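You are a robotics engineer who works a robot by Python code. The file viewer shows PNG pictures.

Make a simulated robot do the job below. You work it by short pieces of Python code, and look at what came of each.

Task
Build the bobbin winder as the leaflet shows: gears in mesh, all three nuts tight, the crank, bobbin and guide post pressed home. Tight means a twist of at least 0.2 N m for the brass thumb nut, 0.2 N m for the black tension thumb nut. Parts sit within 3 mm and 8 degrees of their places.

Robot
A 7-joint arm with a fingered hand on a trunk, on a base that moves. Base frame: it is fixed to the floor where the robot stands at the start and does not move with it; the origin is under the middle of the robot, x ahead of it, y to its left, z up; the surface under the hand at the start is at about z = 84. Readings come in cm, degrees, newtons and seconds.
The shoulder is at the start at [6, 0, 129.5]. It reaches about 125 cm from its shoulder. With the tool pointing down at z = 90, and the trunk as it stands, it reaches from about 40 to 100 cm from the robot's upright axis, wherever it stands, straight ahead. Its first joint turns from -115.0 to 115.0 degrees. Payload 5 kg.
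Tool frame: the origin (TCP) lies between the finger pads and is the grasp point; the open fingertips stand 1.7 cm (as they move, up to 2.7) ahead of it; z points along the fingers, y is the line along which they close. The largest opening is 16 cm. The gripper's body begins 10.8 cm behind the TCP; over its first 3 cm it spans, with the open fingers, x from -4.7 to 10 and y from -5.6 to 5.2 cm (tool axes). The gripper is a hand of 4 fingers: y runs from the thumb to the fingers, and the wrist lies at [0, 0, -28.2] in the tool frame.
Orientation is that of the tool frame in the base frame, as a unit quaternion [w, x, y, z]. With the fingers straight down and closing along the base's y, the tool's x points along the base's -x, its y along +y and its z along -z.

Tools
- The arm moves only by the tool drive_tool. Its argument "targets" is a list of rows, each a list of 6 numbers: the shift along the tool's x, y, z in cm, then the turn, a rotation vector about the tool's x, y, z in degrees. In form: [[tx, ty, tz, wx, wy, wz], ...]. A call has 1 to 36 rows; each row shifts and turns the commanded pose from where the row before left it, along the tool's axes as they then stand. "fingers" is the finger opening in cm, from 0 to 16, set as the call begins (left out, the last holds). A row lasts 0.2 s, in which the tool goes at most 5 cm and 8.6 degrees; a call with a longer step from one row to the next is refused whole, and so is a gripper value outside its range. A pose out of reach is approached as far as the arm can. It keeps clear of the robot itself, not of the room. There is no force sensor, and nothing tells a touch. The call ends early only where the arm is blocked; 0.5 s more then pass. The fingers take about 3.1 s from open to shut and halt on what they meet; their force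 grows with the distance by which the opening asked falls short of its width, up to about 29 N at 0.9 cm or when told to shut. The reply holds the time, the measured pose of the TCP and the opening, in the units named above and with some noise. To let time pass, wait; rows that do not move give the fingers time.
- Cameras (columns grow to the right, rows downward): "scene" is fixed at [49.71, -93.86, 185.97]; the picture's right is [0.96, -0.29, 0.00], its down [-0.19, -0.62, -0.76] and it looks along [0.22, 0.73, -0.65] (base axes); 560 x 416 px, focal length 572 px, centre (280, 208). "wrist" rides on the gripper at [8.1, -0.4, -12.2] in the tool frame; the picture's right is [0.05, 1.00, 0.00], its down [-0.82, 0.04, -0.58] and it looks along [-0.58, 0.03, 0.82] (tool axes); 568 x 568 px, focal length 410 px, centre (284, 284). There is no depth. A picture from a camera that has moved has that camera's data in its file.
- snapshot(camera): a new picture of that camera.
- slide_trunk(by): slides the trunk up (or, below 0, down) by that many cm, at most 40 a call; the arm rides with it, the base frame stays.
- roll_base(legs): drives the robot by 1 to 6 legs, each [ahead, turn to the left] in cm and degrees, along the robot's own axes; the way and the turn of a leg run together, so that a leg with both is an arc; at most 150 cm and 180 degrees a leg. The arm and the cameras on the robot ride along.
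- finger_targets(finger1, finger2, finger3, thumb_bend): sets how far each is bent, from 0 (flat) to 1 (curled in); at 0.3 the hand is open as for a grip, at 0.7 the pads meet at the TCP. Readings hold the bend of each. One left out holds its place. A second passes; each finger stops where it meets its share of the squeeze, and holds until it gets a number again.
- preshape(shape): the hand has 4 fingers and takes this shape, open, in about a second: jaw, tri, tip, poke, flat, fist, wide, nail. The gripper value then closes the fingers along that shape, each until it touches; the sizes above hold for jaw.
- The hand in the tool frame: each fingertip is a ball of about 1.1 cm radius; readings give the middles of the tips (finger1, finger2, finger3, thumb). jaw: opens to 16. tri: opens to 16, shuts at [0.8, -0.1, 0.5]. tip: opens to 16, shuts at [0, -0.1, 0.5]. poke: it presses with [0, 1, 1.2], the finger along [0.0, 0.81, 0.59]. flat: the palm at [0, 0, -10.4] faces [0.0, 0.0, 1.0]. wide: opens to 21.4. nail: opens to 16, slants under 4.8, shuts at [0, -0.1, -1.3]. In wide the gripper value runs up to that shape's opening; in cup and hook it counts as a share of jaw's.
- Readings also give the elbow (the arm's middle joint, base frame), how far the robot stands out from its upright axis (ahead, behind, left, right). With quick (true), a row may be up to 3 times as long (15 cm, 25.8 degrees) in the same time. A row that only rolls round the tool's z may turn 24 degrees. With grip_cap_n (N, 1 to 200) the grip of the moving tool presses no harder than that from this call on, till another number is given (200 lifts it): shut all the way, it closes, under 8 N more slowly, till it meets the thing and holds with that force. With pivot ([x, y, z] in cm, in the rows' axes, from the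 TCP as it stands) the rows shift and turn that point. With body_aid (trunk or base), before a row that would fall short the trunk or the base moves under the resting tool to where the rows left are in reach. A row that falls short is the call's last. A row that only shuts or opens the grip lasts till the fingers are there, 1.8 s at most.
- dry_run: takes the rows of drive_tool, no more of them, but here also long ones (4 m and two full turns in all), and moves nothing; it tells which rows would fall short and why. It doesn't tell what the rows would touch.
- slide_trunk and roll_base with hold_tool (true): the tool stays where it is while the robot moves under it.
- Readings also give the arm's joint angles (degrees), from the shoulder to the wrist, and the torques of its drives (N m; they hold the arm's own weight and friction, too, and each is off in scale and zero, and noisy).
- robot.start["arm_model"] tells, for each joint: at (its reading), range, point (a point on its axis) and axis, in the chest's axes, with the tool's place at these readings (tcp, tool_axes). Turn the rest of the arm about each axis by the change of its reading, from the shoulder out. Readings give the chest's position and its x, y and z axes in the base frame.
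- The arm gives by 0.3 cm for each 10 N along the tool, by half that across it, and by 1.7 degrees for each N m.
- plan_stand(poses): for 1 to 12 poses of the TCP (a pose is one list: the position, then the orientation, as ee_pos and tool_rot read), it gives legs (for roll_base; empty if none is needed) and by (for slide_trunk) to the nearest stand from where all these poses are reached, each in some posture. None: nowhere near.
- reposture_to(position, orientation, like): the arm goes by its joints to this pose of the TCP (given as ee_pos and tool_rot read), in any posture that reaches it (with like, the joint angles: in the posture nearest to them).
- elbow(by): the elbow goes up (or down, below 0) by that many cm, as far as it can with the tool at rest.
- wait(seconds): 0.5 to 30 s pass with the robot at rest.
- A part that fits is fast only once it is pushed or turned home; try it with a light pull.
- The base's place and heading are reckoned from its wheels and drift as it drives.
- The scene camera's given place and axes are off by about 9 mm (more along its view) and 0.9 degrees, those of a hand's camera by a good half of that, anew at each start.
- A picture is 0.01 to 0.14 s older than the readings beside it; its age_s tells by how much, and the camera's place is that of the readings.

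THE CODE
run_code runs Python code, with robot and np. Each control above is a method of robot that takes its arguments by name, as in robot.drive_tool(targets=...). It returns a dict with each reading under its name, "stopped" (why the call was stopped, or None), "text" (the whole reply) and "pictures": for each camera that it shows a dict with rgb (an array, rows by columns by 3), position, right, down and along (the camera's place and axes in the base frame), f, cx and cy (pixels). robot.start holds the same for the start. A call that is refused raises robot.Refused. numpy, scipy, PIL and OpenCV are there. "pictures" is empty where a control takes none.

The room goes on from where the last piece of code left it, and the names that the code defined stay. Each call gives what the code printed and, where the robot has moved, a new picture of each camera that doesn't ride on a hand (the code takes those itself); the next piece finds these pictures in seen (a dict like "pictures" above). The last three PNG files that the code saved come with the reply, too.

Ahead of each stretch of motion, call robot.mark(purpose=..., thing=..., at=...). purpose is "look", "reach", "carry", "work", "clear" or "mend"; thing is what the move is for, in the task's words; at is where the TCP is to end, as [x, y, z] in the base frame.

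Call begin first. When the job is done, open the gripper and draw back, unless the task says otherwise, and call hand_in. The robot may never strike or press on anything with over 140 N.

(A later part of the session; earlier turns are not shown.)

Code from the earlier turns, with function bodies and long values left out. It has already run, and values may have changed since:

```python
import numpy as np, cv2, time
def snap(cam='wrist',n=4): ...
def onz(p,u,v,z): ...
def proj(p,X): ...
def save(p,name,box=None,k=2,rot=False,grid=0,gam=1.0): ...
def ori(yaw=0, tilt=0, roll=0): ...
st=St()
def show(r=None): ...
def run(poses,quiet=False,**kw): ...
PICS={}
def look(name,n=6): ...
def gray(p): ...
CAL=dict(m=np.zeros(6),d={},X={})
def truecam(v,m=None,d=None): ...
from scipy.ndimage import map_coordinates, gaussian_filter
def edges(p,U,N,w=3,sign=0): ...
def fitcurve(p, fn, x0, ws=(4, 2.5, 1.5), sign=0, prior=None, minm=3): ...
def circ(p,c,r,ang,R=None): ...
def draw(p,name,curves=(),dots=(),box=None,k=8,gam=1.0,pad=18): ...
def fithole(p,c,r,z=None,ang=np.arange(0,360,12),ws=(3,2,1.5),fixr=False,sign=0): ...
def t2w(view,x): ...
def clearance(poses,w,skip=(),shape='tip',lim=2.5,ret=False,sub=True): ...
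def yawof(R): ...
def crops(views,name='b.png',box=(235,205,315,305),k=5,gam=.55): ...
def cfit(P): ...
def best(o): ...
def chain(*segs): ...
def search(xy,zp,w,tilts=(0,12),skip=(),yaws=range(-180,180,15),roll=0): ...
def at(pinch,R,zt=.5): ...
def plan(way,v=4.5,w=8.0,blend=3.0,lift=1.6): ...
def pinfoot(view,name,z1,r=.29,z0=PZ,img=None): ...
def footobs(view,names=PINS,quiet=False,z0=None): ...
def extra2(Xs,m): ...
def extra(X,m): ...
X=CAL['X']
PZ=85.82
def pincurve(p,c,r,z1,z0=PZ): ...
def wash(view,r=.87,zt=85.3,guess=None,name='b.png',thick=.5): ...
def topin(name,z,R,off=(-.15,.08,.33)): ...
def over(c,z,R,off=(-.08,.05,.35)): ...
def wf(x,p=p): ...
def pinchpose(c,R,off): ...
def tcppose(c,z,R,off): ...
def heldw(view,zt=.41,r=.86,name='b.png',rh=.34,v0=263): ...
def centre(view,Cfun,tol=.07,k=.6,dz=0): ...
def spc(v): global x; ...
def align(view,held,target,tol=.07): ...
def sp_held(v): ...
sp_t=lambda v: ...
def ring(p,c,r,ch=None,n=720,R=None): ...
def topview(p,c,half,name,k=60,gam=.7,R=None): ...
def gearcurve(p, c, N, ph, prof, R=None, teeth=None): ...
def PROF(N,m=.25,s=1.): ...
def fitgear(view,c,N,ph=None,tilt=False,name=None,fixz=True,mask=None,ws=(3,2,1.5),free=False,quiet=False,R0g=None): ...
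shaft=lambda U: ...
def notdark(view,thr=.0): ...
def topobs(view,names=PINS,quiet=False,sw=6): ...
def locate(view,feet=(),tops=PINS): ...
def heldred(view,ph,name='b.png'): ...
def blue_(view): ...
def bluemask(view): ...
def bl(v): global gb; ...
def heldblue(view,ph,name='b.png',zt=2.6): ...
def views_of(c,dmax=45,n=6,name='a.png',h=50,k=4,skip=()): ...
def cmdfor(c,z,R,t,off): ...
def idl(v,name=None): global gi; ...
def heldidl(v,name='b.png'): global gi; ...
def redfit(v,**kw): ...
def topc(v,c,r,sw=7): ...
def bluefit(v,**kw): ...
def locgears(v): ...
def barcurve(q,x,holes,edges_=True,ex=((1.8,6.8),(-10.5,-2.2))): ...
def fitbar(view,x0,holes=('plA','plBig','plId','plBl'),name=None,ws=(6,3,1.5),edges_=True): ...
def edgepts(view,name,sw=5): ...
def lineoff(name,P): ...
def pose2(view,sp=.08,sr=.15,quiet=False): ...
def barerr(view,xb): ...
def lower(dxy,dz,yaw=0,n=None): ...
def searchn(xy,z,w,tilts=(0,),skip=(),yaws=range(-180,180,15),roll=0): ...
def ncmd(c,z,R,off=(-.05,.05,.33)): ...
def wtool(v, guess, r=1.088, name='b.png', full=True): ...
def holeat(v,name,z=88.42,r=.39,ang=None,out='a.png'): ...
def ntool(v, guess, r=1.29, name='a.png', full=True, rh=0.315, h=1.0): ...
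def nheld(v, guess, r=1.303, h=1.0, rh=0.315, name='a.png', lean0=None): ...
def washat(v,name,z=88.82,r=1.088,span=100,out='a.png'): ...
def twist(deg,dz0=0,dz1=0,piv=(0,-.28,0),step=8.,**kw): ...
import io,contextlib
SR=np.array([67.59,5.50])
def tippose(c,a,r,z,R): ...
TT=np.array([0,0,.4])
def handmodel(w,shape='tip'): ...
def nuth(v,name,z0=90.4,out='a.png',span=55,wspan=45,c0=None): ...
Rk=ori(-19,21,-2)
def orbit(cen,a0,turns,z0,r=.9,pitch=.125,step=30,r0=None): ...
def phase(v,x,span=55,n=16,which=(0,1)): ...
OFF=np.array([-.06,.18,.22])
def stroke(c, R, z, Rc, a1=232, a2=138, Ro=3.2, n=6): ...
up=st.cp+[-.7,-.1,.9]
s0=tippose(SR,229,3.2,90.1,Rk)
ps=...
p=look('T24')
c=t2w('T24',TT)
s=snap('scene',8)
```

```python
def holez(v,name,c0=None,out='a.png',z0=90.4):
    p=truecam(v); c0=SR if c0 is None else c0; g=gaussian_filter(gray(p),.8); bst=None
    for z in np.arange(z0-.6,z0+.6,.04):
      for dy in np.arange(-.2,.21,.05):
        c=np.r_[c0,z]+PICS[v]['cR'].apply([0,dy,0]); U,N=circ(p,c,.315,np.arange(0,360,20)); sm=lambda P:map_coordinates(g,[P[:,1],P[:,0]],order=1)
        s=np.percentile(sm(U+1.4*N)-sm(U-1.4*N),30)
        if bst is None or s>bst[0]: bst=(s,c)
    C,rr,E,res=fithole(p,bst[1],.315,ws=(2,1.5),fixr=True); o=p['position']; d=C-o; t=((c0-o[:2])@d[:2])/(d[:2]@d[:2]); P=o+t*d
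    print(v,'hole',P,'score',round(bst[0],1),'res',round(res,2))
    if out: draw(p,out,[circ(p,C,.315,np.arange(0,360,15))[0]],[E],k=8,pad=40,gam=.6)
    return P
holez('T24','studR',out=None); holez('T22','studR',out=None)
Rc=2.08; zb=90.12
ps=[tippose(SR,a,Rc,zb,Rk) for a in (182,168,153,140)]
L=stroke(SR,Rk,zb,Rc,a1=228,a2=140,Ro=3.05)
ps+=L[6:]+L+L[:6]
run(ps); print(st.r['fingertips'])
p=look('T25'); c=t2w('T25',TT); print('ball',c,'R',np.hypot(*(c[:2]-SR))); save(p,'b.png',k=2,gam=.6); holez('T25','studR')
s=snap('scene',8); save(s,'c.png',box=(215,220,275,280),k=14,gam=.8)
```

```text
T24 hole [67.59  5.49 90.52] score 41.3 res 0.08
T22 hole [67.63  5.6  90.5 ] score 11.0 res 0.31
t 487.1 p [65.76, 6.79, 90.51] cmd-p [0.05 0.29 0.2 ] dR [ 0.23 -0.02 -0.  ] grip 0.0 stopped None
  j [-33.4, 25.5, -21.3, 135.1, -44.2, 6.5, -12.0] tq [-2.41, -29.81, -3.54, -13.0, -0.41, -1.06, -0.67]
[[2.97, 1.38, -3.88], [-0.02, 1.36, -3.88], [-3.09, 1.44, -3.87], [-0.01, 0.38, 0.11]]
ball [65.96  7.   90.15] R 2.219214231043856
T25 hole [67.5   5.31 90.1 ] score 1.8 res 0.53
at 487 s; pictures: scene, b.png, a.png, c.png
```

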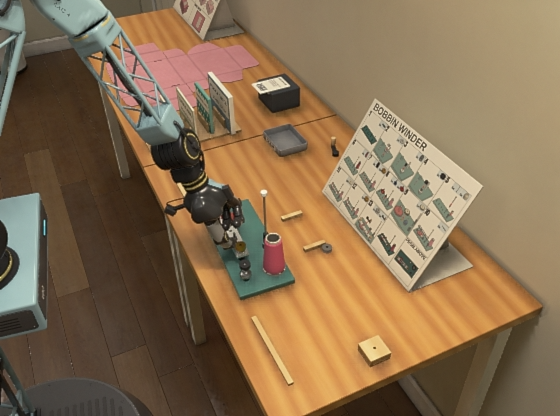

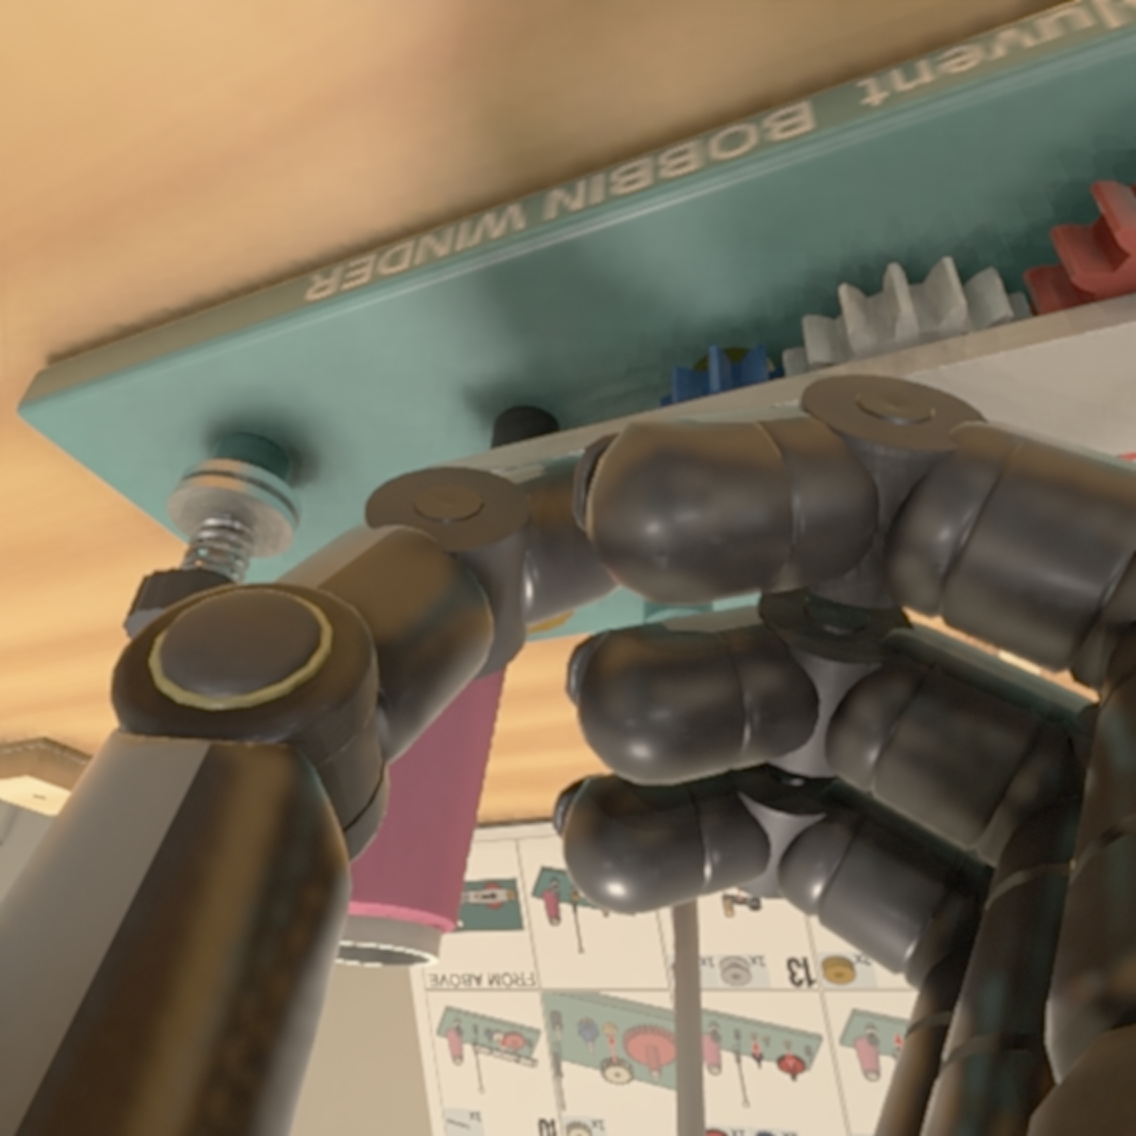

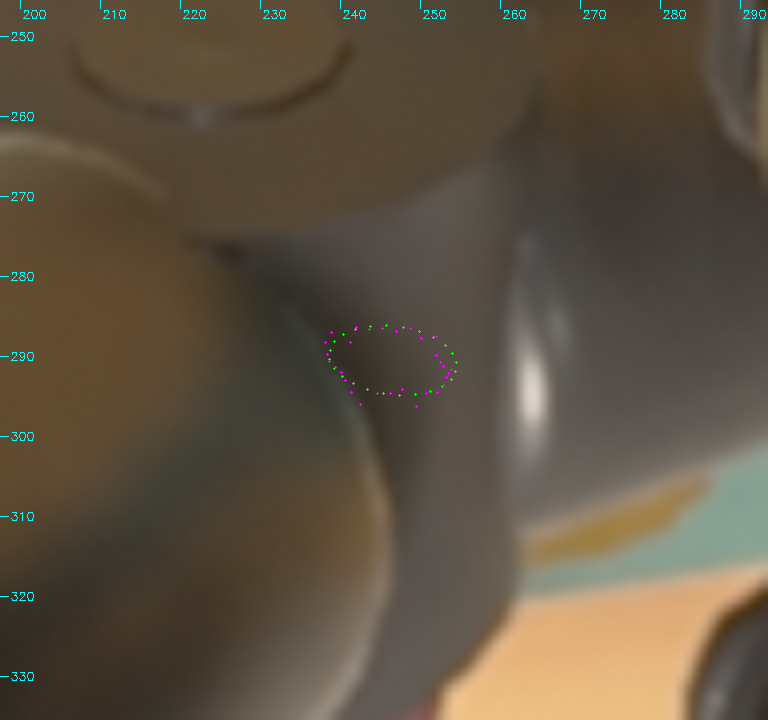

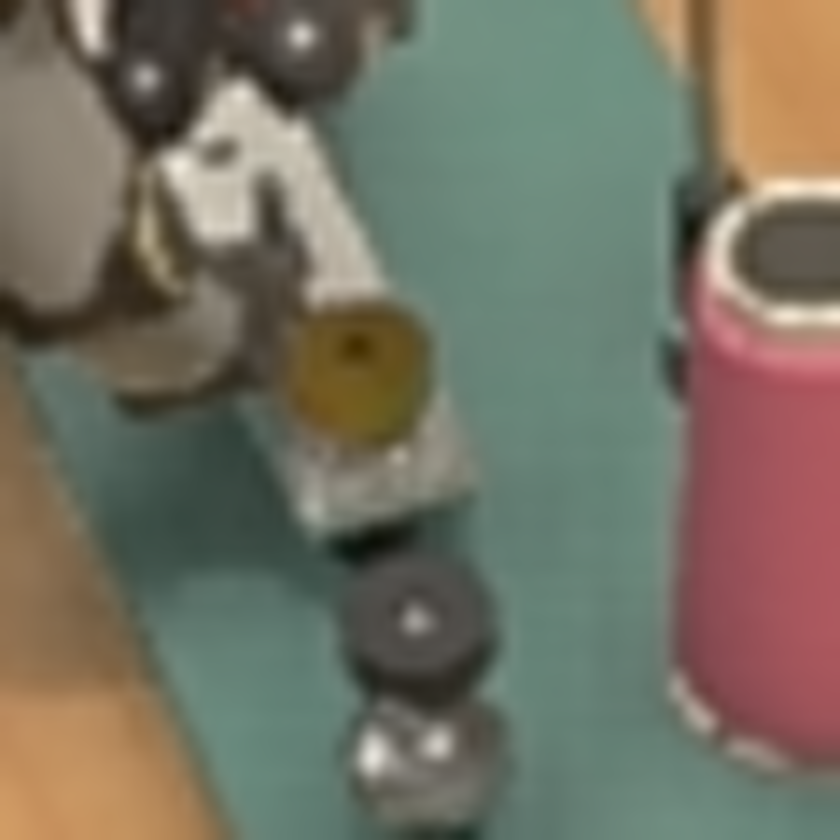

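```python
def faredge(v,urange,c0=SR,z0=90.45,out=None):
    p=truecam(v); a0=np.degrees(np.arctan2(*(p['position'][:2]-c0)[::-1]))+180; A=a0+np.arange(-85,86,1.5)
    U,N=circ(p,np.r_[c0,z0],1.303,A); A=A[(U[:,0]>urange[0])&(U[:,0]<urange[1])&(U[:,1]>urange[2])]
    x,E,res=fitcurve(p,lambda x:circ(p,np.r_[c0,x[0]],1.303,A),[z0],ws=(4,2,1.5)); print(v,'top',x,'res',round(res,2),len(E))
    if out: draw(p,out,[circ(p,np.r_[c0,x[0]],1.303,np.arange(0,360,4))[0]],[E],k=10,pad=12,gam=.6)
    return x[0]
faredge('T24',(268,284,303),out='a.png'); faredge('T25',(265,284,300),out='b.png')
SC25=s
def scenehole(s):
    g=gray(s); uv=np.array([240.0,244.4]); Y,Xx=np.mgrid[243:247,238:243]; w=np.clip(np.percentile(g[242:248,237:244],60)-g[243:247,238:243],0,None); return (w*Xx).sum()/w.sum(),(w*Y).sum()/w.sum()
print(scenehole(s)); print(np.round(gray(s)[239:254,234:247]).astype(int))
```

```text
T24 top [90.54] res 0.21 35
T25 top [90.59] res 0.74 37
(np.float64(240.22894326742602), np.float64(244.28596990295398))
[[ 59  59  60 116 159 157 164 158 108  98  99  98 100]
 [ 53  54  83 156 166 162 163 161 130 104 102 101 101]
 [ 50  48  66 129 110 111  96  92  86  94 103 104 100]
 [ 47  53  49  70  62  60  53  52  54  61  78 102 101]
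 [ 48  66  66  58  61  57  53  55  57  55  61  83 101]
 [ 48  60  67  61  62  47  31  44  58  57  57  66 100]
 [ 52  56  66  62  61  48  40  46  58  57  57  67 101]
 [ 52  56  67  62  65  65  64  59  57  57  59  69  99]
 [ 54  60  64  66  67  67  65  63  58  58  62  67 103]
 [ 65  65  56  63  66  67  66  65  63  62  61  75 120]
 [ 63  66  60  62  62  67  68  66  63  60  63  96 121]
 [ 68  68  76  68  67  69  68  65  61  55  68 120 119]
 [ 69  70  82  83  85  72  67  57  52  70  85 113 121]
 [ 70  86  93  84  99  73  75  77  89 142 106 120 125]
 [ 61  87 105 114  97  88  91  98 106 116 111 123 123]]
at 487 s; pictures: a.png, b.png
```

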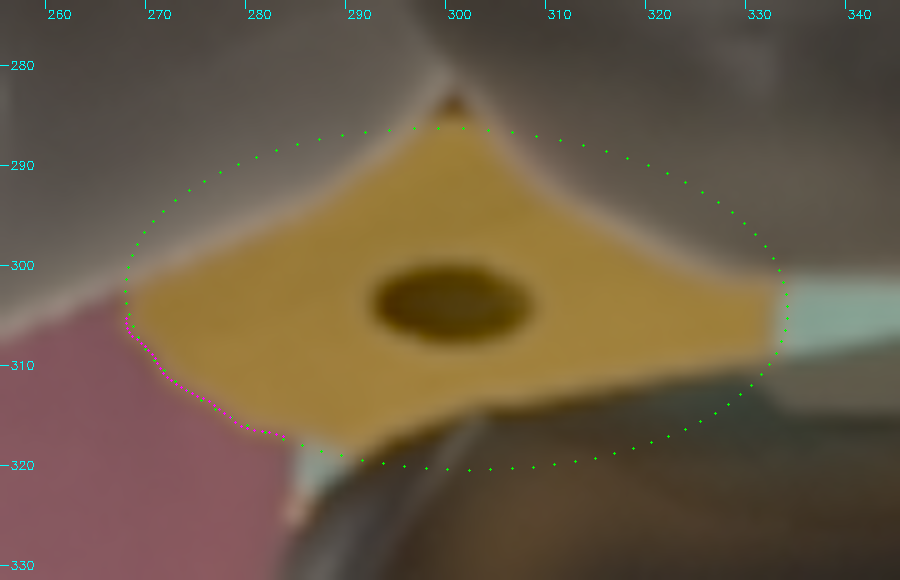

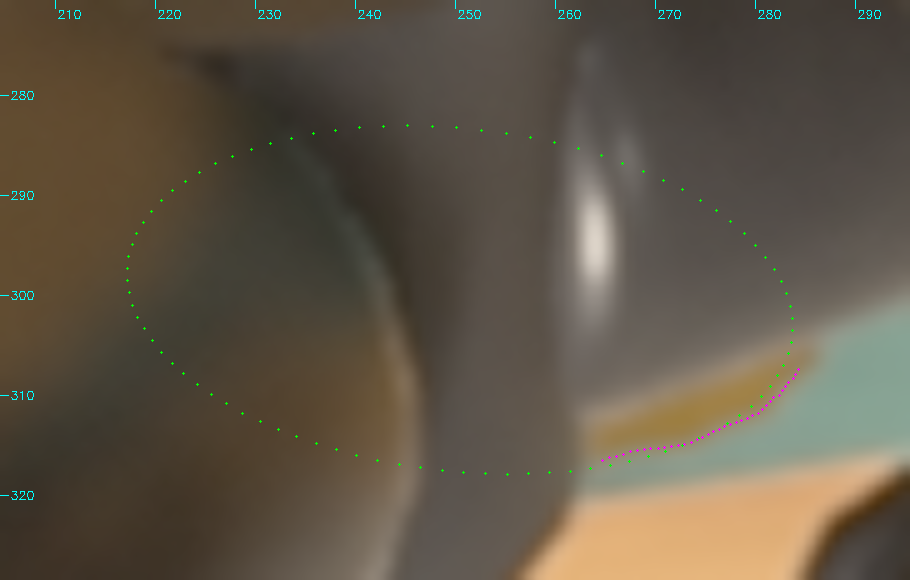

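```python
def spacerfix(v,name='studR',out=None):
    p=truecam(v); a0=np.degrees(np.arctan2(*(p['position'][:2]-SR)[::-1])); A=a0+np.arange(-75,76,4.)
    C,rr,E,res=fithole(p,np.r_[X[name+'f'][:2],PZ],.8,ang=A,ws=(4,2,1.5),fixr=True); print(v,'spacer foot',C,round(res,2))
    if out: draw(p,out,[circ(p,C,.8,A)[0]],[E],k=10,pad=12,gam=.6)
    return C
for v in ['T22','T23','T24','T25']:
    try: pose2(v)
    except Exception as e: print(v,e)
    C=spacerfix(v,out='c.png' if v=='T25' else None)
def far2(v,urange,out):
    p=truecam(v); a0=np.degrees(np.arctan2(*(p['position'][:2]-SR)[::-1]))+180; A=a0+np.arange(-88,89,1.5); ey=PICS[v]['cR'].apply([0,1,0])[:2]
    U,N=circ(p,np.r_[SR,90.45],1.303,A); A=A[(U[:,0]>urange[0])&(U[:,0]<urange[1])&(U[:,1]>urange[2])]
    x,E,res=fitcurve(p,lambda x:circ(p,np.r_[SR+ey*x[1],x[0]],1.303,A),[90.45,0],ws=(4,2,1.5)); c=np.r_[SR+ey*x[1],x[0]]
    P=np.array([onz(p,u,v_,c[2]) for u,v_ in E])-c; a=np.arctan2(P[:,1],P[:,0]); rr=np.hypot(P[:,0],P[:,1]); n=16
    k=np.linalg.lstsq(np.c_[np.cos(n*a),np.sin(n*a),np.ones_like(a),a-a.mean()],rr,rcond=None)[0]
    print(v,'top,dy',x,'res',round(res,2),'phase',round(np.degrees(np.arctan2(k[1],k[0]))/n%22.5,1),round(np.hypot(k[0],k[1]),3))
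    draw(p,out,[circ(p,c,1.303,np.arange(0,360,4))[0]],[E],k=10,pad=12,gam=.6)
far2('T24',(266,284,302),'a.png'); far2('T25',(264,286,303),'b.png'); holez('T24','studR',out=None)
```

```text
pose2 T22 [ 0.08  0.01  0.02  0.03 -0.01 -0.11] {'front': 4, 'back': 1, 'left': 0} cost 0.8 tcp [68.28  5.28 92.39]
T22 spacer foot [67.69  5.58 85.82] 0.12
pose2 T23 [ 0.1   0.01  0.03  0.03 -0.02 -0.09] {'front': 4, 'back': 0, 'left': 0} cost 2.4 tcp [67.73  5.21 92.24]
T23 spacer foot [67.7   5.44 85.82] 0.15
pose2 T24 [0. 0. 0. 0. 0. 0.] {'front': 0, 'back': 0, 'left': 0} cost 0.0 tcp [65.11  5.2  90.53]
T24 spacer foot [67.59  5.45 85.82] 0.12
pose2 T25 [0. 0. 0. 0. 0. 0.] {'front': 1, 'back': 0, 'left': 0} cost 0.0 tcp [65.83  7.06 90.52]
T25 spacer foot [67.78  5.56 85.82] 0.19
T24 top,dy [90.53 -0.01] res 0.19 phase 14.1 0.012
T25 top,dy [90.51  0.14] res 0.17 phase 13.3 0.011
T24 hole [67.59  5.49 90.52] score 41.3 res 0.08
at 487 s; pictures: c.png, a.png, b.png
```

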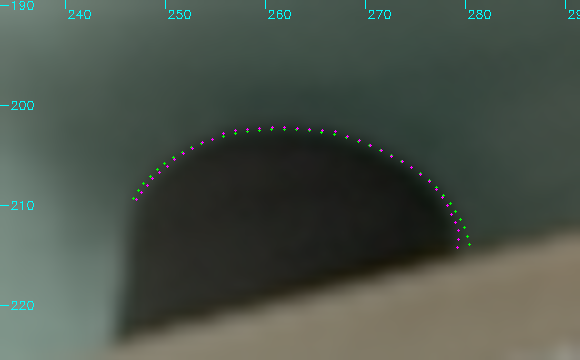

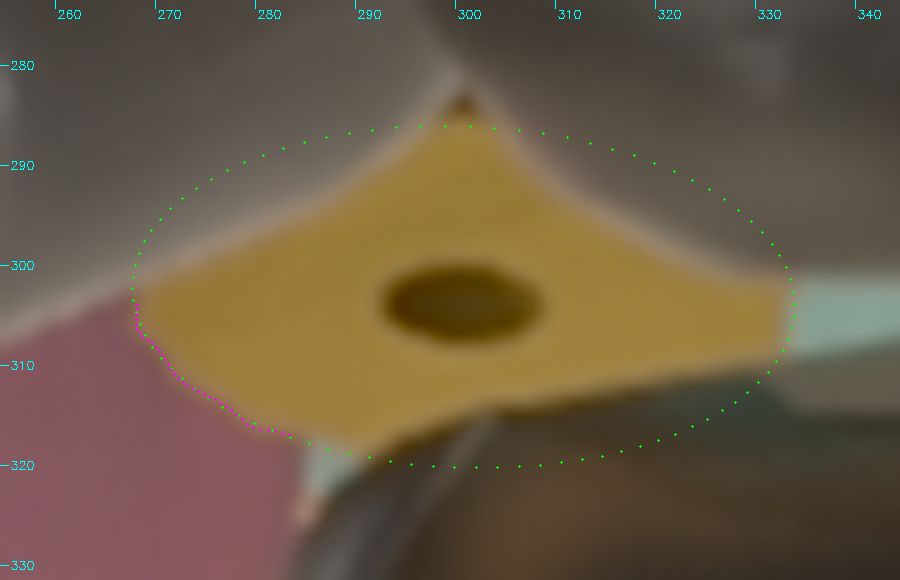

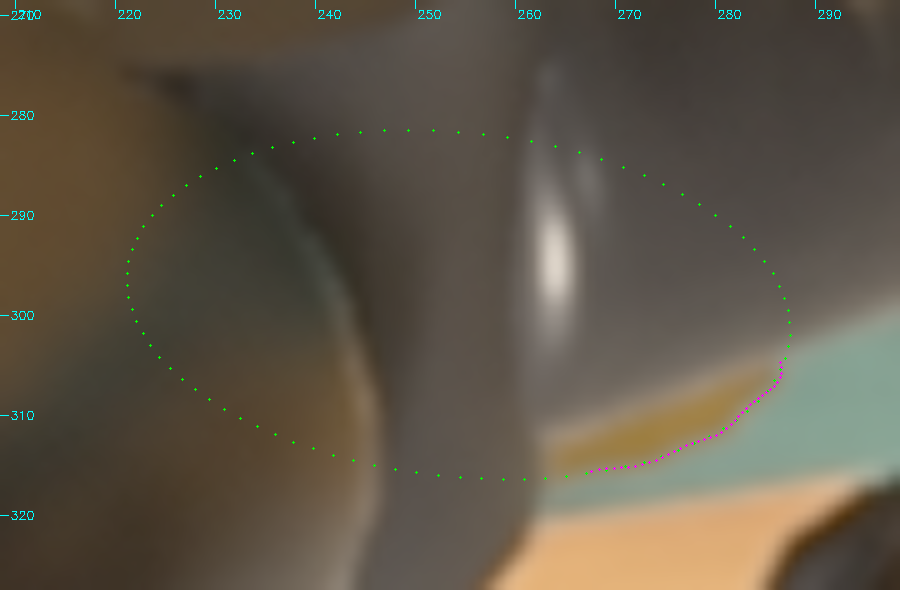

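```python
def hax(R):
    ey=R.apply([0,1,0]); ey[2]=0; ey/=np.linalg.norm(ey); ex=np.cross(ey,[0,0,-1.]); return ex,ey
def pin(c,z,R,hx=0,hy=0,off=(0,0,0)):
    ex,ey=hax(R); return (np.r_[c[:2],z]+ex*hx+ey*hy-R.apply([0,-.12,.5])+off,R)
for ro in (0,4):
  for ti in (14,20,26,32):
    out=[]
    for yw in range(-52,-16,4):
        R_=ori(yw,ti,ro); ps=[pin(SR,90.0,R_,hx,hy) for hx,hy in [(-.8,.6),(0,.4),(1.6,1.),(1.6,-1.),(0,-.4),(-.8,-.6)]]
        o=clearance(ps,2.6,skip=['table','nutR','studR','wwR','bridge','spR'],shape='tip',lim=9,ret=True,sub=False); out.append(f'{yw}:{o[0][0][0]}({o[0][1][:4]})')
    print(ro,ti,' '.join(out))
```

```text
0 14 -52:-0.96(post) -48:-0.46(post) -44:0.02(post) -40:0.15(blue) -36:0.02(blue) -32:-0.29(blue) -28:-0.6(blue) -24:-0.89(blue) -20:-1.05(blue)
0 20 -52:-0.29(post) -48:0.14(post) -44:0.16(blue) -40:0.04(blue) -36:-0.05(blue) -32:-0.34(blue) -28:-0.65(blue) -24:-0.95(blue) -20:-1.19(red)
0 26 -52:0.02(post) -48:0.2(blue) -44:0.04(blue) -40:-0.09(blue) -36:-0.18(blue) -32:-0.39(blue) -28:-0.7(blue) -24:-1.01(blue) -20:-1.49(red)
0 32 -52:0.23(post) -48:0.07(blue) -44:-0.1(blue) -40:-0.23(blue) -36:-0.31(blue) -32:-0.44(blue) -28:-0.79(red) -24:-1.33(red) -20:-1.74(red)
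4 14 -52:-0.95(post) -48:-0.46(post) -44:0.03(post) -40:0.23(blue) -36:-0.04(blue) -32:-0.33(blue) -28:-0.6(blue) -24:-0.8(blue) -20:-0.94(red)
4 20 -52:-0.46(post) -48:0.01(post) -44:0.27(blue) -40:0.18(blue) -36:-0.12(blue) -32:-0.41(blue) -28:-0.68(blue) -24:-0.85(blue) -20:-1.03(red)
4 26 -52:-0.07(post) -48:0.26(blue) -44:0.14(blue) -40:0.05(blue) -36:-0.2(blue) -32:-0.5(blue) -28:-0.76(blue) -24:-0.89(blue) -20:-1.16(red)
4 32 -52:0.21(post) -48:0.11(blue) -44:-0.0(blue) -40:-0.07(blue) -36:-0.28(blue) -32:-0.58(blue) -28:-0.85(blue) -24:-1.21(red) -20:-1.42(red)
at 487 s; pictures: none, as the robot has not moved
```

```python
Rk2=ori(-45,21,-2); zb=90.15; Rc=1.82
def stroke2(c,R,z,Rc,a1,a2,Ro=3.05,n=6):
    return [tippose(c,a1+3,(Ro+Rc)/2,z,R)]+[tippose(c,a,Rc,z,R) for a in np.linspace(a1,a2,n)]
def back2(c,R,z,a1,a2,Ro=3.05):
    return [tippose(c,a2-2,Ro-.35,z,R)]+[tippose(c,a,Ro,z,R) for a in np.linspace(a2+10,a1,4)]
ps=[tippose(SR,143,2.9,zb,Rk)]+[tippose(SR,a,3.15,zb,ori(y,21,-2)) for a,y in [(160,-23),(182,-29),(205,-35),(227,-41),(245,-45)]]
S=stroke2(SR,Rk2,zb,Rc,245,165); B=back2(SR,Rk2,zb,245,165)
ps+=S+B+S
clearance([(p_-OFF,R2_) for p_,R2_ in ps],0,skip=['table','studR','nutR','wwR'],shape='poke',lim=2)
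run(ps); print(st.r['fingertips'])
p=look('T26'); c=t2w('T26',TT); print('ball',c,'R',np.hypot(*(c[:2]-SR))); save(p,'b.png',k=2,gam=.6); holez('T26','studR'); spacerfix('T26')
s=snap('scene',8); print(scenehole(s))
```

```text
clear 25 [('blue', 0.23, 'idle', 20), ('post', 0.42, 'idle', 7), ('bridge', 0.48, 'ttip', 8), ('tnut', 1.12, 'ttip', 5), ('spR', 1.25, 'ttip', 21), ('blueH', 1.89, 'ttip', 0), ('blueG', 1.9, 'ttip', 0)]
t 492.6 p [65.36, 5.87, 90.49] cmd-p [0.32 0.39 0.25] dR [ 0.15 -0.25  0.3 ] grip 0.0 stopped None
  j [-34.9, 27.5, -20.8, 130.7, -33.8, 18.3, 4.2] tq [-4.54, -33.27, -1.5, -15.86, -0.62, -2.18, -0.66]
[[2.97, 1.38, -3.88], [-0.02, 1.36, -3.88], [-3.09, 1.44, -3.87], [-0.02, -0.25, 0.59]]
ball [65.4   5.95 90.12] R 2.2393106190307615
T26 hole [67.6   5.52 90.34] score 23.1 res 0.12
T26 spacer foot [67.55  5.56 85.82] 0.16
(np.float64(239.73709696537364), np.float64(243.9344756409738))
at 493 s; pictures: scene, b.png, a.png
```

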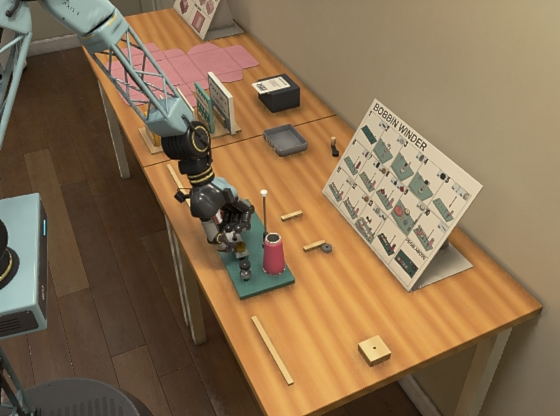

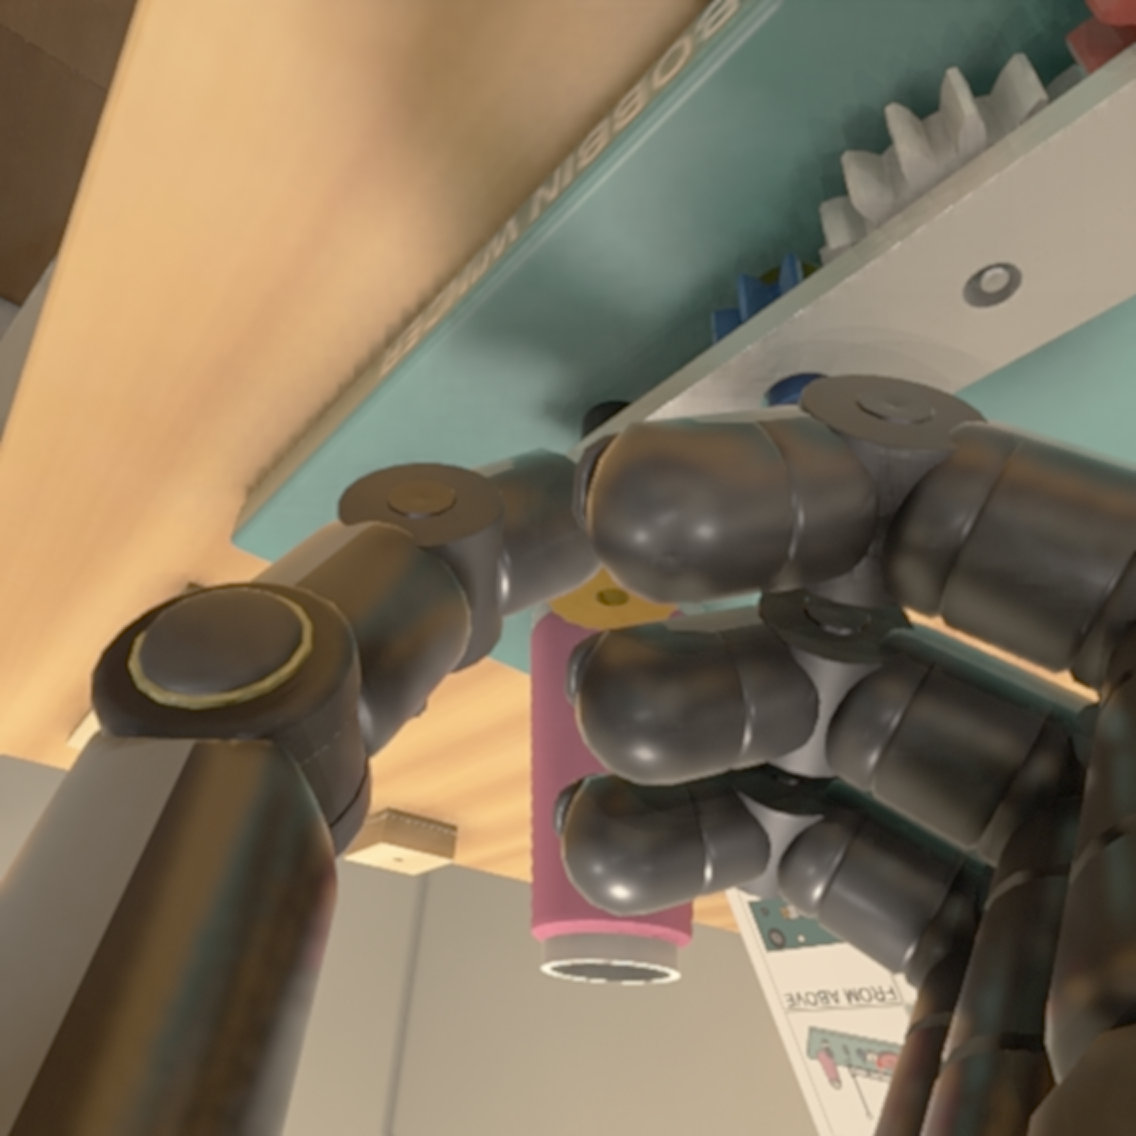

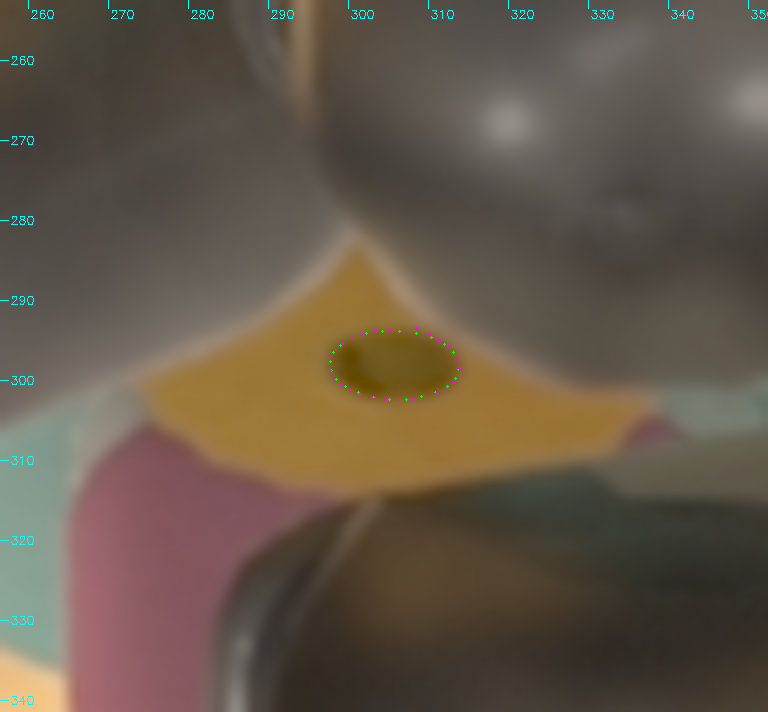

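```python
def ax2hole(v):
    p=truecam(v); C,rr,E,res=fithole(p,np.r_[X['ax2f'][:2]+[0,-.12],88.42],.4,ws=(5,3,1.5)); return C,rr,res
for v in ['T15','T18','T21','T22','T23','T26']: 
    CAL['d'].pop(v,None) if v in ('T22','T23') else None
    print(v,ax2hole(v))
far2('T26',(274,300,302),'a.png')
save(s,'c.png',box=(215,220,275,280),k=14,gam=.8)
for R_ in [Rk2,ori(-42,22,2),ori(-40,24,3),ori(-36,21,3),ori(-45,26,3)]:
  for a1,a2 in ((245,165),(240,160)):
    ps=stroke2(SR,R_,zb,2.2,a1,a2)+back2(SR,R_,zb,a1,a2)
    print(round(yawof(R_)),a1,end=' '); clearance([(p_-OFF,R2_) for p_,R2_ in ps],0,skip=['table','studR','nutR','wwR','spR'],shape='poke',lim=1.6)
```

```text
T15 (array([66.8 , 13.41, 88.42]), np.float64(0.38863447943812346), 0.10582757882064611)
T18 (array([66.88, 13.34, 88.42]), np.float64(0.33597614603520104), 0.5235204898117073)
T21 (array([66.86, 13.28, 88.42]), np.float64(0.38438446480912114), 0.12219273736568645)
T22 (array([66.87, 13.38, 88.42]), np.float64(0.32932751670209653), 0.4970422981442344)
T23 (array([66.79, 13.26, 88.42]), np.float64(0.38175527361657036), 0.12319326276078907)
T26 (array([66.8 , 13.44, 88.42]), np.float64(0.3875631891271982), 0.06229999482332236)
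T26 top,dy [90.36  0.02] res 0.22 phase 7.9 0.01
-45 245 clear 12 [('blue', 0.31, 'idle', 2), ('bridge', 0.48, 'ttip', 2), ('post', 0.49, 'idle', 1), ('tnut', 1.18, 'ttip', 11)]
-45 240 clear 12 [('blue', 0.31, 'idle', 2), ('bridge', 0.48, 'ttip', 2), ('post', 0.69, 'idle', 1), ('tnut', 1.4, 'ttip', 11)]
-42 245 clear 12 [('bridge', 0.48, 'ttip', 2), ('blue', 0.64, 'idle', 1), ('tnut', 1.02, 'ttip', 11), ('post', 1.26, 'idle', 1)]
-42 240 clear 12 [('bridge', 0.48, 'ttip', 2), ('blue', 0.67, 'idle', 1), ('tnut', 1.25, 'ttip', 11), ('post', 1.45, 'idle', 1)]
-40 245 clear 12 [('bridge', 0.48, 'ttip', 2), ('blue', 0.69, 'idle', 1), ('tnut', 0.96, 'ttip', 11)]
-40 240 clear 12 [('bridge', 0.48, 'ttip', 2), ('blue', 0.75, 'idle', 1), ('tnut', 1.2, 'ttip', 11)]
-36 245 clear 12 [('bridge', 0.48, 'ttip', 2), ('tnut', 0.76, 'ttip', 11), ('blue', 1.06, 'idle', 1)]
-36 240 clear 12 [('bridge', 0.48, 'ttip', 2), ('tnut', 1.0, 'ttip', 11), ('blue', 1.12, 'idle', 1)]
-45 245 clear 12 [('blue', 0.37, 'idle', 1), ('bridge', 0.48, 'ttip', 2), ('tnut', 1.17, 'ttip', 11), ('post', 1.47, 'idle', 1)]
-45 240 clear 12 [('blue', 0.4, 'idle', 1), ('bridge', 0.48, 'ttip', 2), ('tnut', 1.4, 'ttip', 11)]
at 493 s; pictures: a.png, c.png
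```

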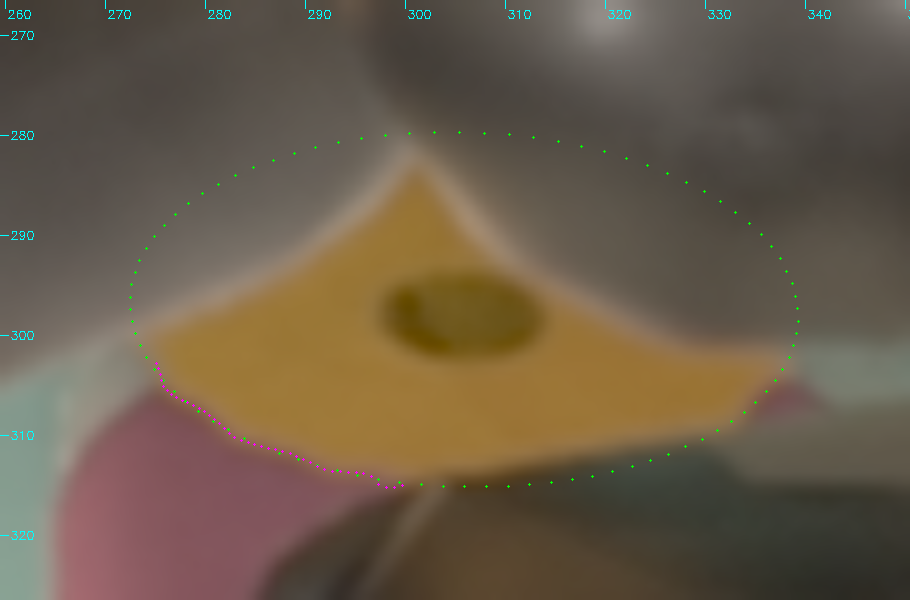

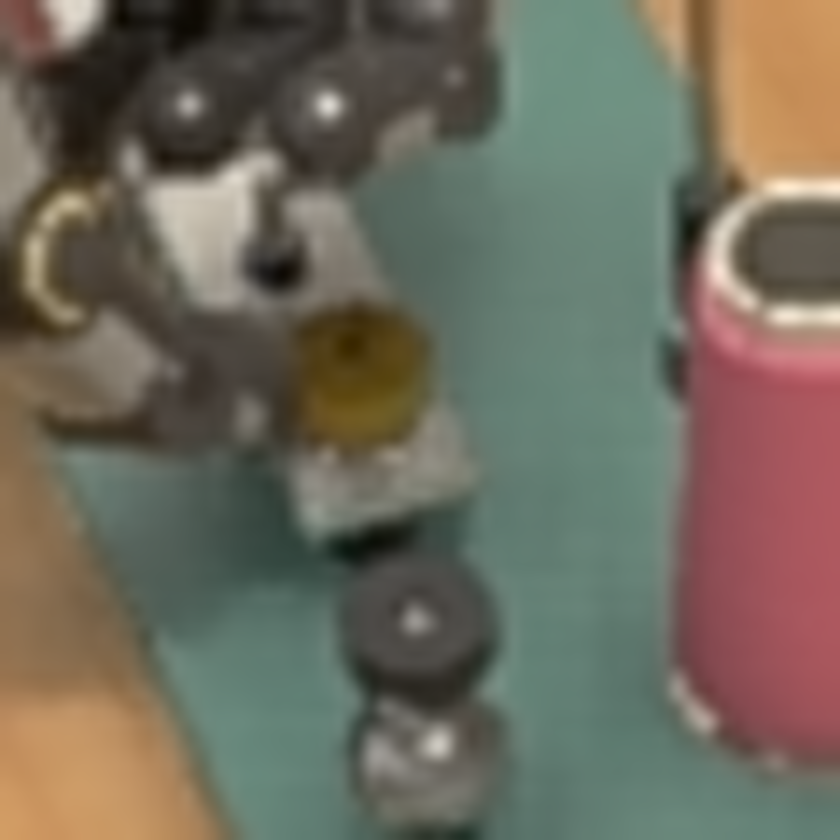

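```python
Rk3=ori(-36,21,3); zb=90.1; Rc=1.82
S=stroke2(SR,Rk3,zb,Rc,241,162); B=back2(SR,Rk3,zb,241,162)
B0=[tippose(SR,163,2.7,90.15,Rk2)]+[tippose(SR,a,3.05,zb,ori(-45+9*t,21,-2+5*t)) for a,t in [(175,.3),(197,.7),(219,1),(241,1)]]
ps=B0+S+(B+S)*4
o=clearance([(p_-OFF,R2_) for p_,R2_ in ps[:24]],0,skip=['table','studR','nutR','wwR','spR'],shape='poke',lim=2,ret=True); print(o)
if o[0][0][0]>.35:
    run(B0+S+(B+S)*2,quiet=True); p=look('T27',4); holez('T27','studR',out=None); print(ax2hole('T27')); show()
    run((B+S)*2); p=look('T28'); holez('T28','studR',z0=90.2); print(ax2hole('T28')); crops(['T26','T27','T28'],box=(265,275,345,325),k=5,gam=.6)
```

```text
[((0.43, 'ttip', 20), 'bridge'), ((0.88, 'idle', 18), 'blue'), ((0.94, 'ttip', 4), 'tnut'), ((1.93, 'idle', 6), 'post'), ((1.96, 'ttip', 16), 'tstud')]
T27 hole [67.53  5.39 90.29] score 30.6 res 0.07
(array([66.73, 13.25, 88.42]), np.float64(0.38319659602927225), 0.07271991902954185)
t 500.5 p [65.5, 5.93, 90.51] cmd-p [0.17 0.38 0.18] dR [ 0.25 -0.34  0.17] grip 0.0 stopped None
  j [-34.3, 25.7, -22.8, 135.2, -40.8, 7.2, 0.3] tq [-4.33, -31.1, -1.29, -17.82, -0.39, -3.07, -0.69]
t 505.9 p [65.39, 5.85, 90.43] cmd-p [0.28 0.46 0.26] dR [ 0.25 -0.34  0.17] grip 0.0 stopped None
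  j [-34.2, 25.8, -22.8, 135.2, -40.7, 7.1, 0.3] tq [-4.18, -32.17, -1.68, -18.0, -0.28, -3.06, -0.66]
T28 hole [67.57  5.47 90.28] score 29.1 res 0.08
(array([66.8 , 13.46, 88.42]), np.float64(0.3835069003338019), 0.10716569351166147)
at 506 s; pictures: scene, a.png, b.png
```

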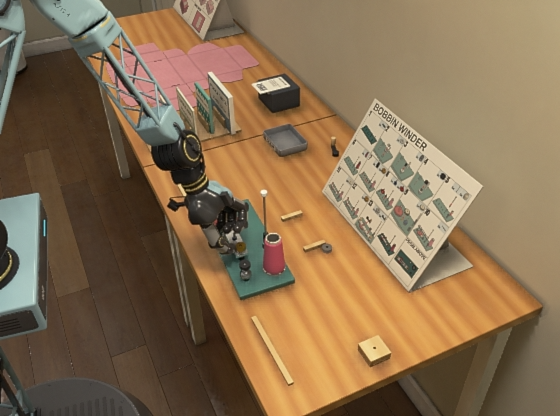

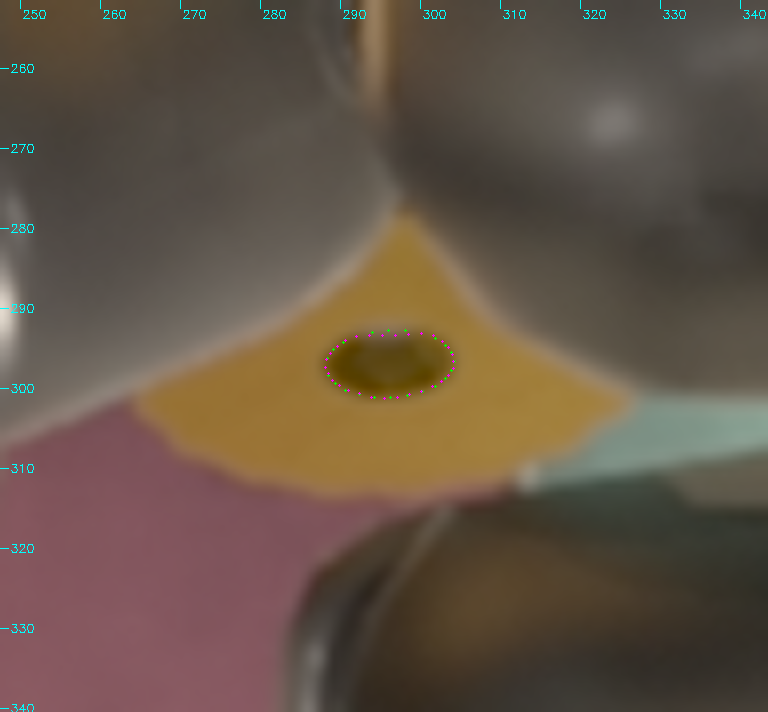

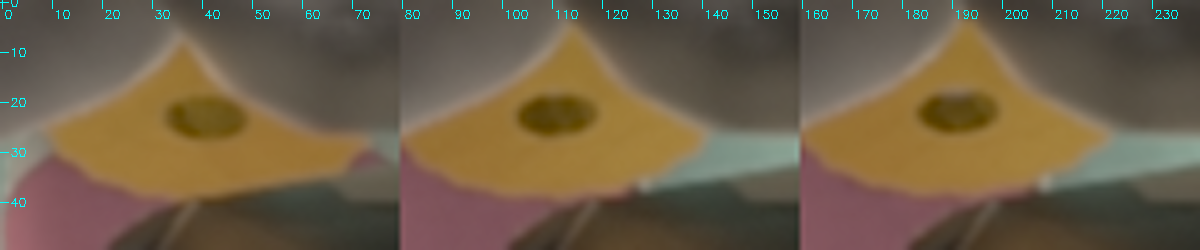

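```python
def shift(a,b,box):
    A=gray(PICS[a])[box[1]:box[3],box[0]:box[2]].astype(np.float32); B=gray(PICS[b])[box[1]:box[3],box[0]:box[2]].astype(np.float32)
    W=np.eye(2,3,dtype=np.float32); cc,W=cv2.findTransformECC(A,B,W,cv2.MOTION_TRANSLATION,(3,100,1e-6),None,3); return np.round(W[:,2],2),round(cc,3)
save(PICS['T28'],'a.png',k=2,gam=.6,grid=40)
for v in ('T27','T28'):
    q=truecam(v); print(v,proj(q,np.array([66.84,13.3,88.42])),proj(q,np.r_[SR,85.82]))
    far2(v,(266,308,303),'b.png')
```

```text
T27 [491.13 166.71] [294.65 214.12]
T27 top,dy [90.31 -0.12] res 0.23 phase 19.2 0.016
T28 [490.03 165.28] [292.67 213.4 ]
T28 top,dy [90.3  0. ] res 0.27 phase 21.6 0.013
at 506 s; pictures: a.png, b.png
```

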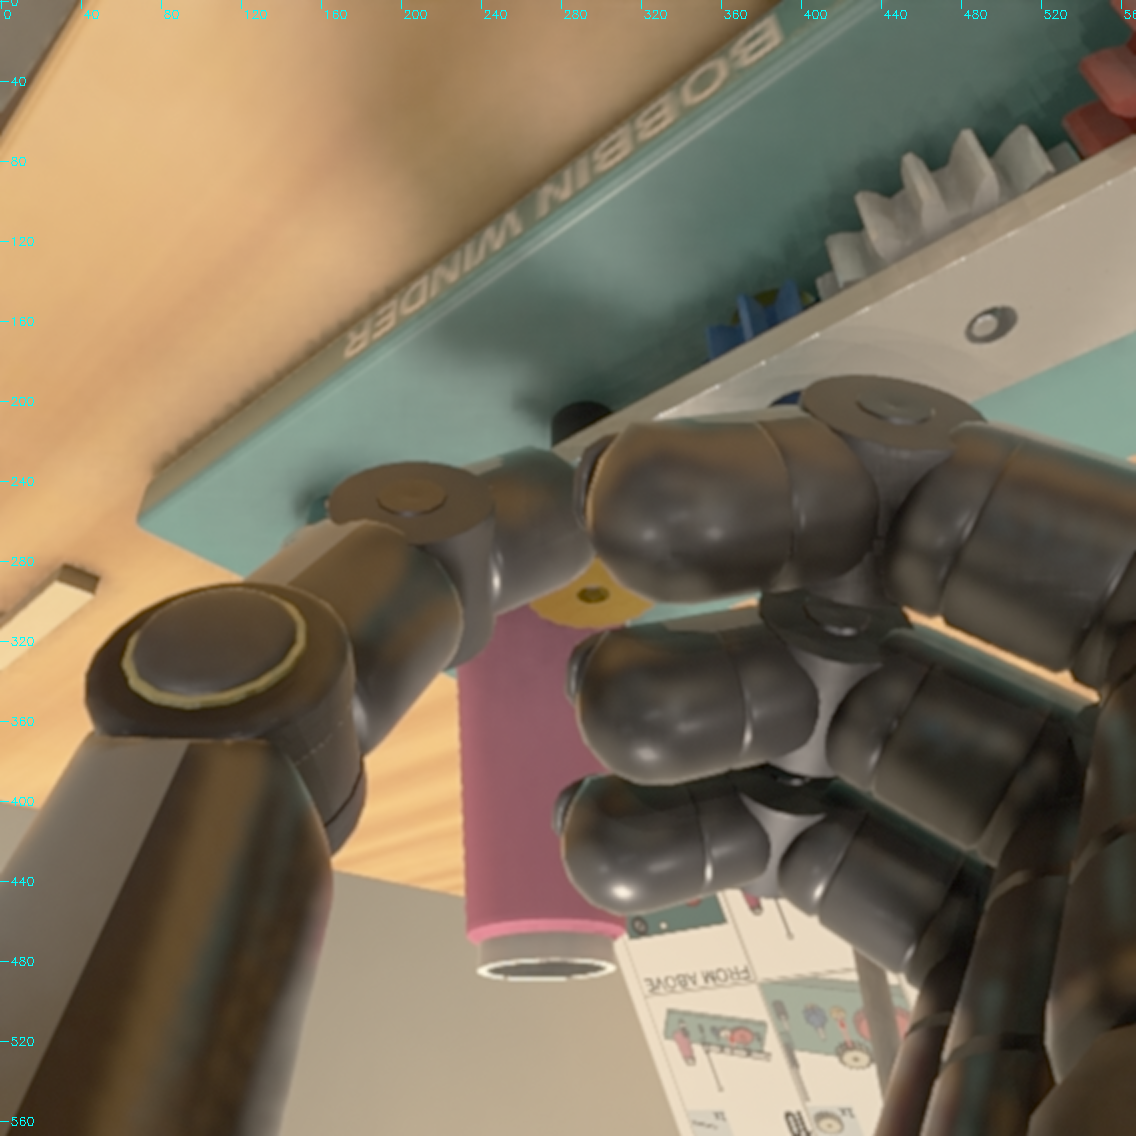

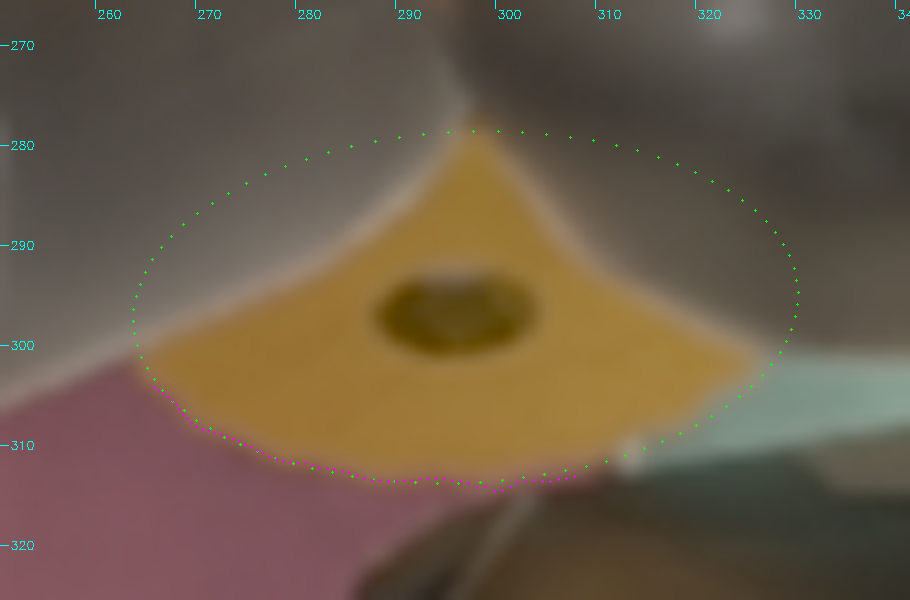

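```python
for nm,b in [('ax2',(478,148,514,178)),('spacer',(272,196,306,212)),('letters',(230,70,300,130)),('cone top',(236,470,300,495)),('hole',(285,290,307,304)),('far edge',(272,306,300,317)),('strip',(5,280,55,320))]:
    print(nm,shift('T27','T28',b))
crops(['T27','T28'],box=(280,287,312,319),k=16,gam=.7)
```

```text
ax2 (array([ 5.12, -2.52], dtype=float32), 0.836)
spacer (array([ 0.03, -1.33], dtype=float32), 0.961)
letters (array([ 0.16, -0.56], dtype=float32), 0.987)
cone top (array([0.24, 1.06], dtype=float32), 0.985)
hole (array([ 0.29, -0.53], dtype=float32), 0.96)
far edge (array([ 0.53, -0.21], dtype=float32), 0.858)
strip (array([-0.66,  0.19], dtype=float32), 0.991)
at 506 s; pictures: b.png
```

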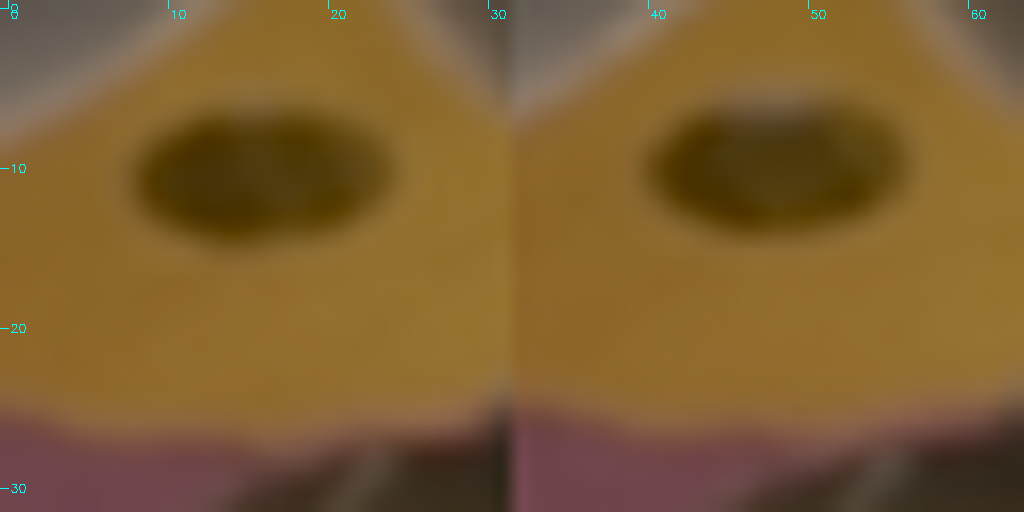

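```python
Rc=1.68; zb=90.03
S=stroke2(SR,Rk3,zb,Rc,241,162); B=back2(SR,Rk3,zb,241,162)
run((B+S)*2); print(st.r['fingertips']); p=look('T29'); holez('T29','studR',z0=90.2,out=None); far2('T29',(266,308,303),'a.png'); crops(['T27','T28','T29'],box=(280,287,312,319),k=12,gam=.7)
```

```text
t 511.2 p [65.41, 5.77, 90.35] cmd-p [0.39 0.5  0.27] dR [ 0.34 -0.37  0.3 ] grip 0.0 stopped None
  j [-34.2, 26.0, -22.9, 135.2, -40.7, 7.0, 0.2] tq [-5.0, -33.78, -2.17, -19.17, -0.35, -3.44, -0.78]
[[2.97, 1.38, -3.88], [-0.02, 1.36, -3.88], [-3.09, 1.44, -3.87], [0.01, -0.21, 0.5]]
T29 hole [67.57  5.46 90.14] score 27.0 res 0.08
T29 top,dy [90.15 -0.04] res 0.28 phase 16.9 0.015
at 512 s; pictures: scene, a.png, b.png
```

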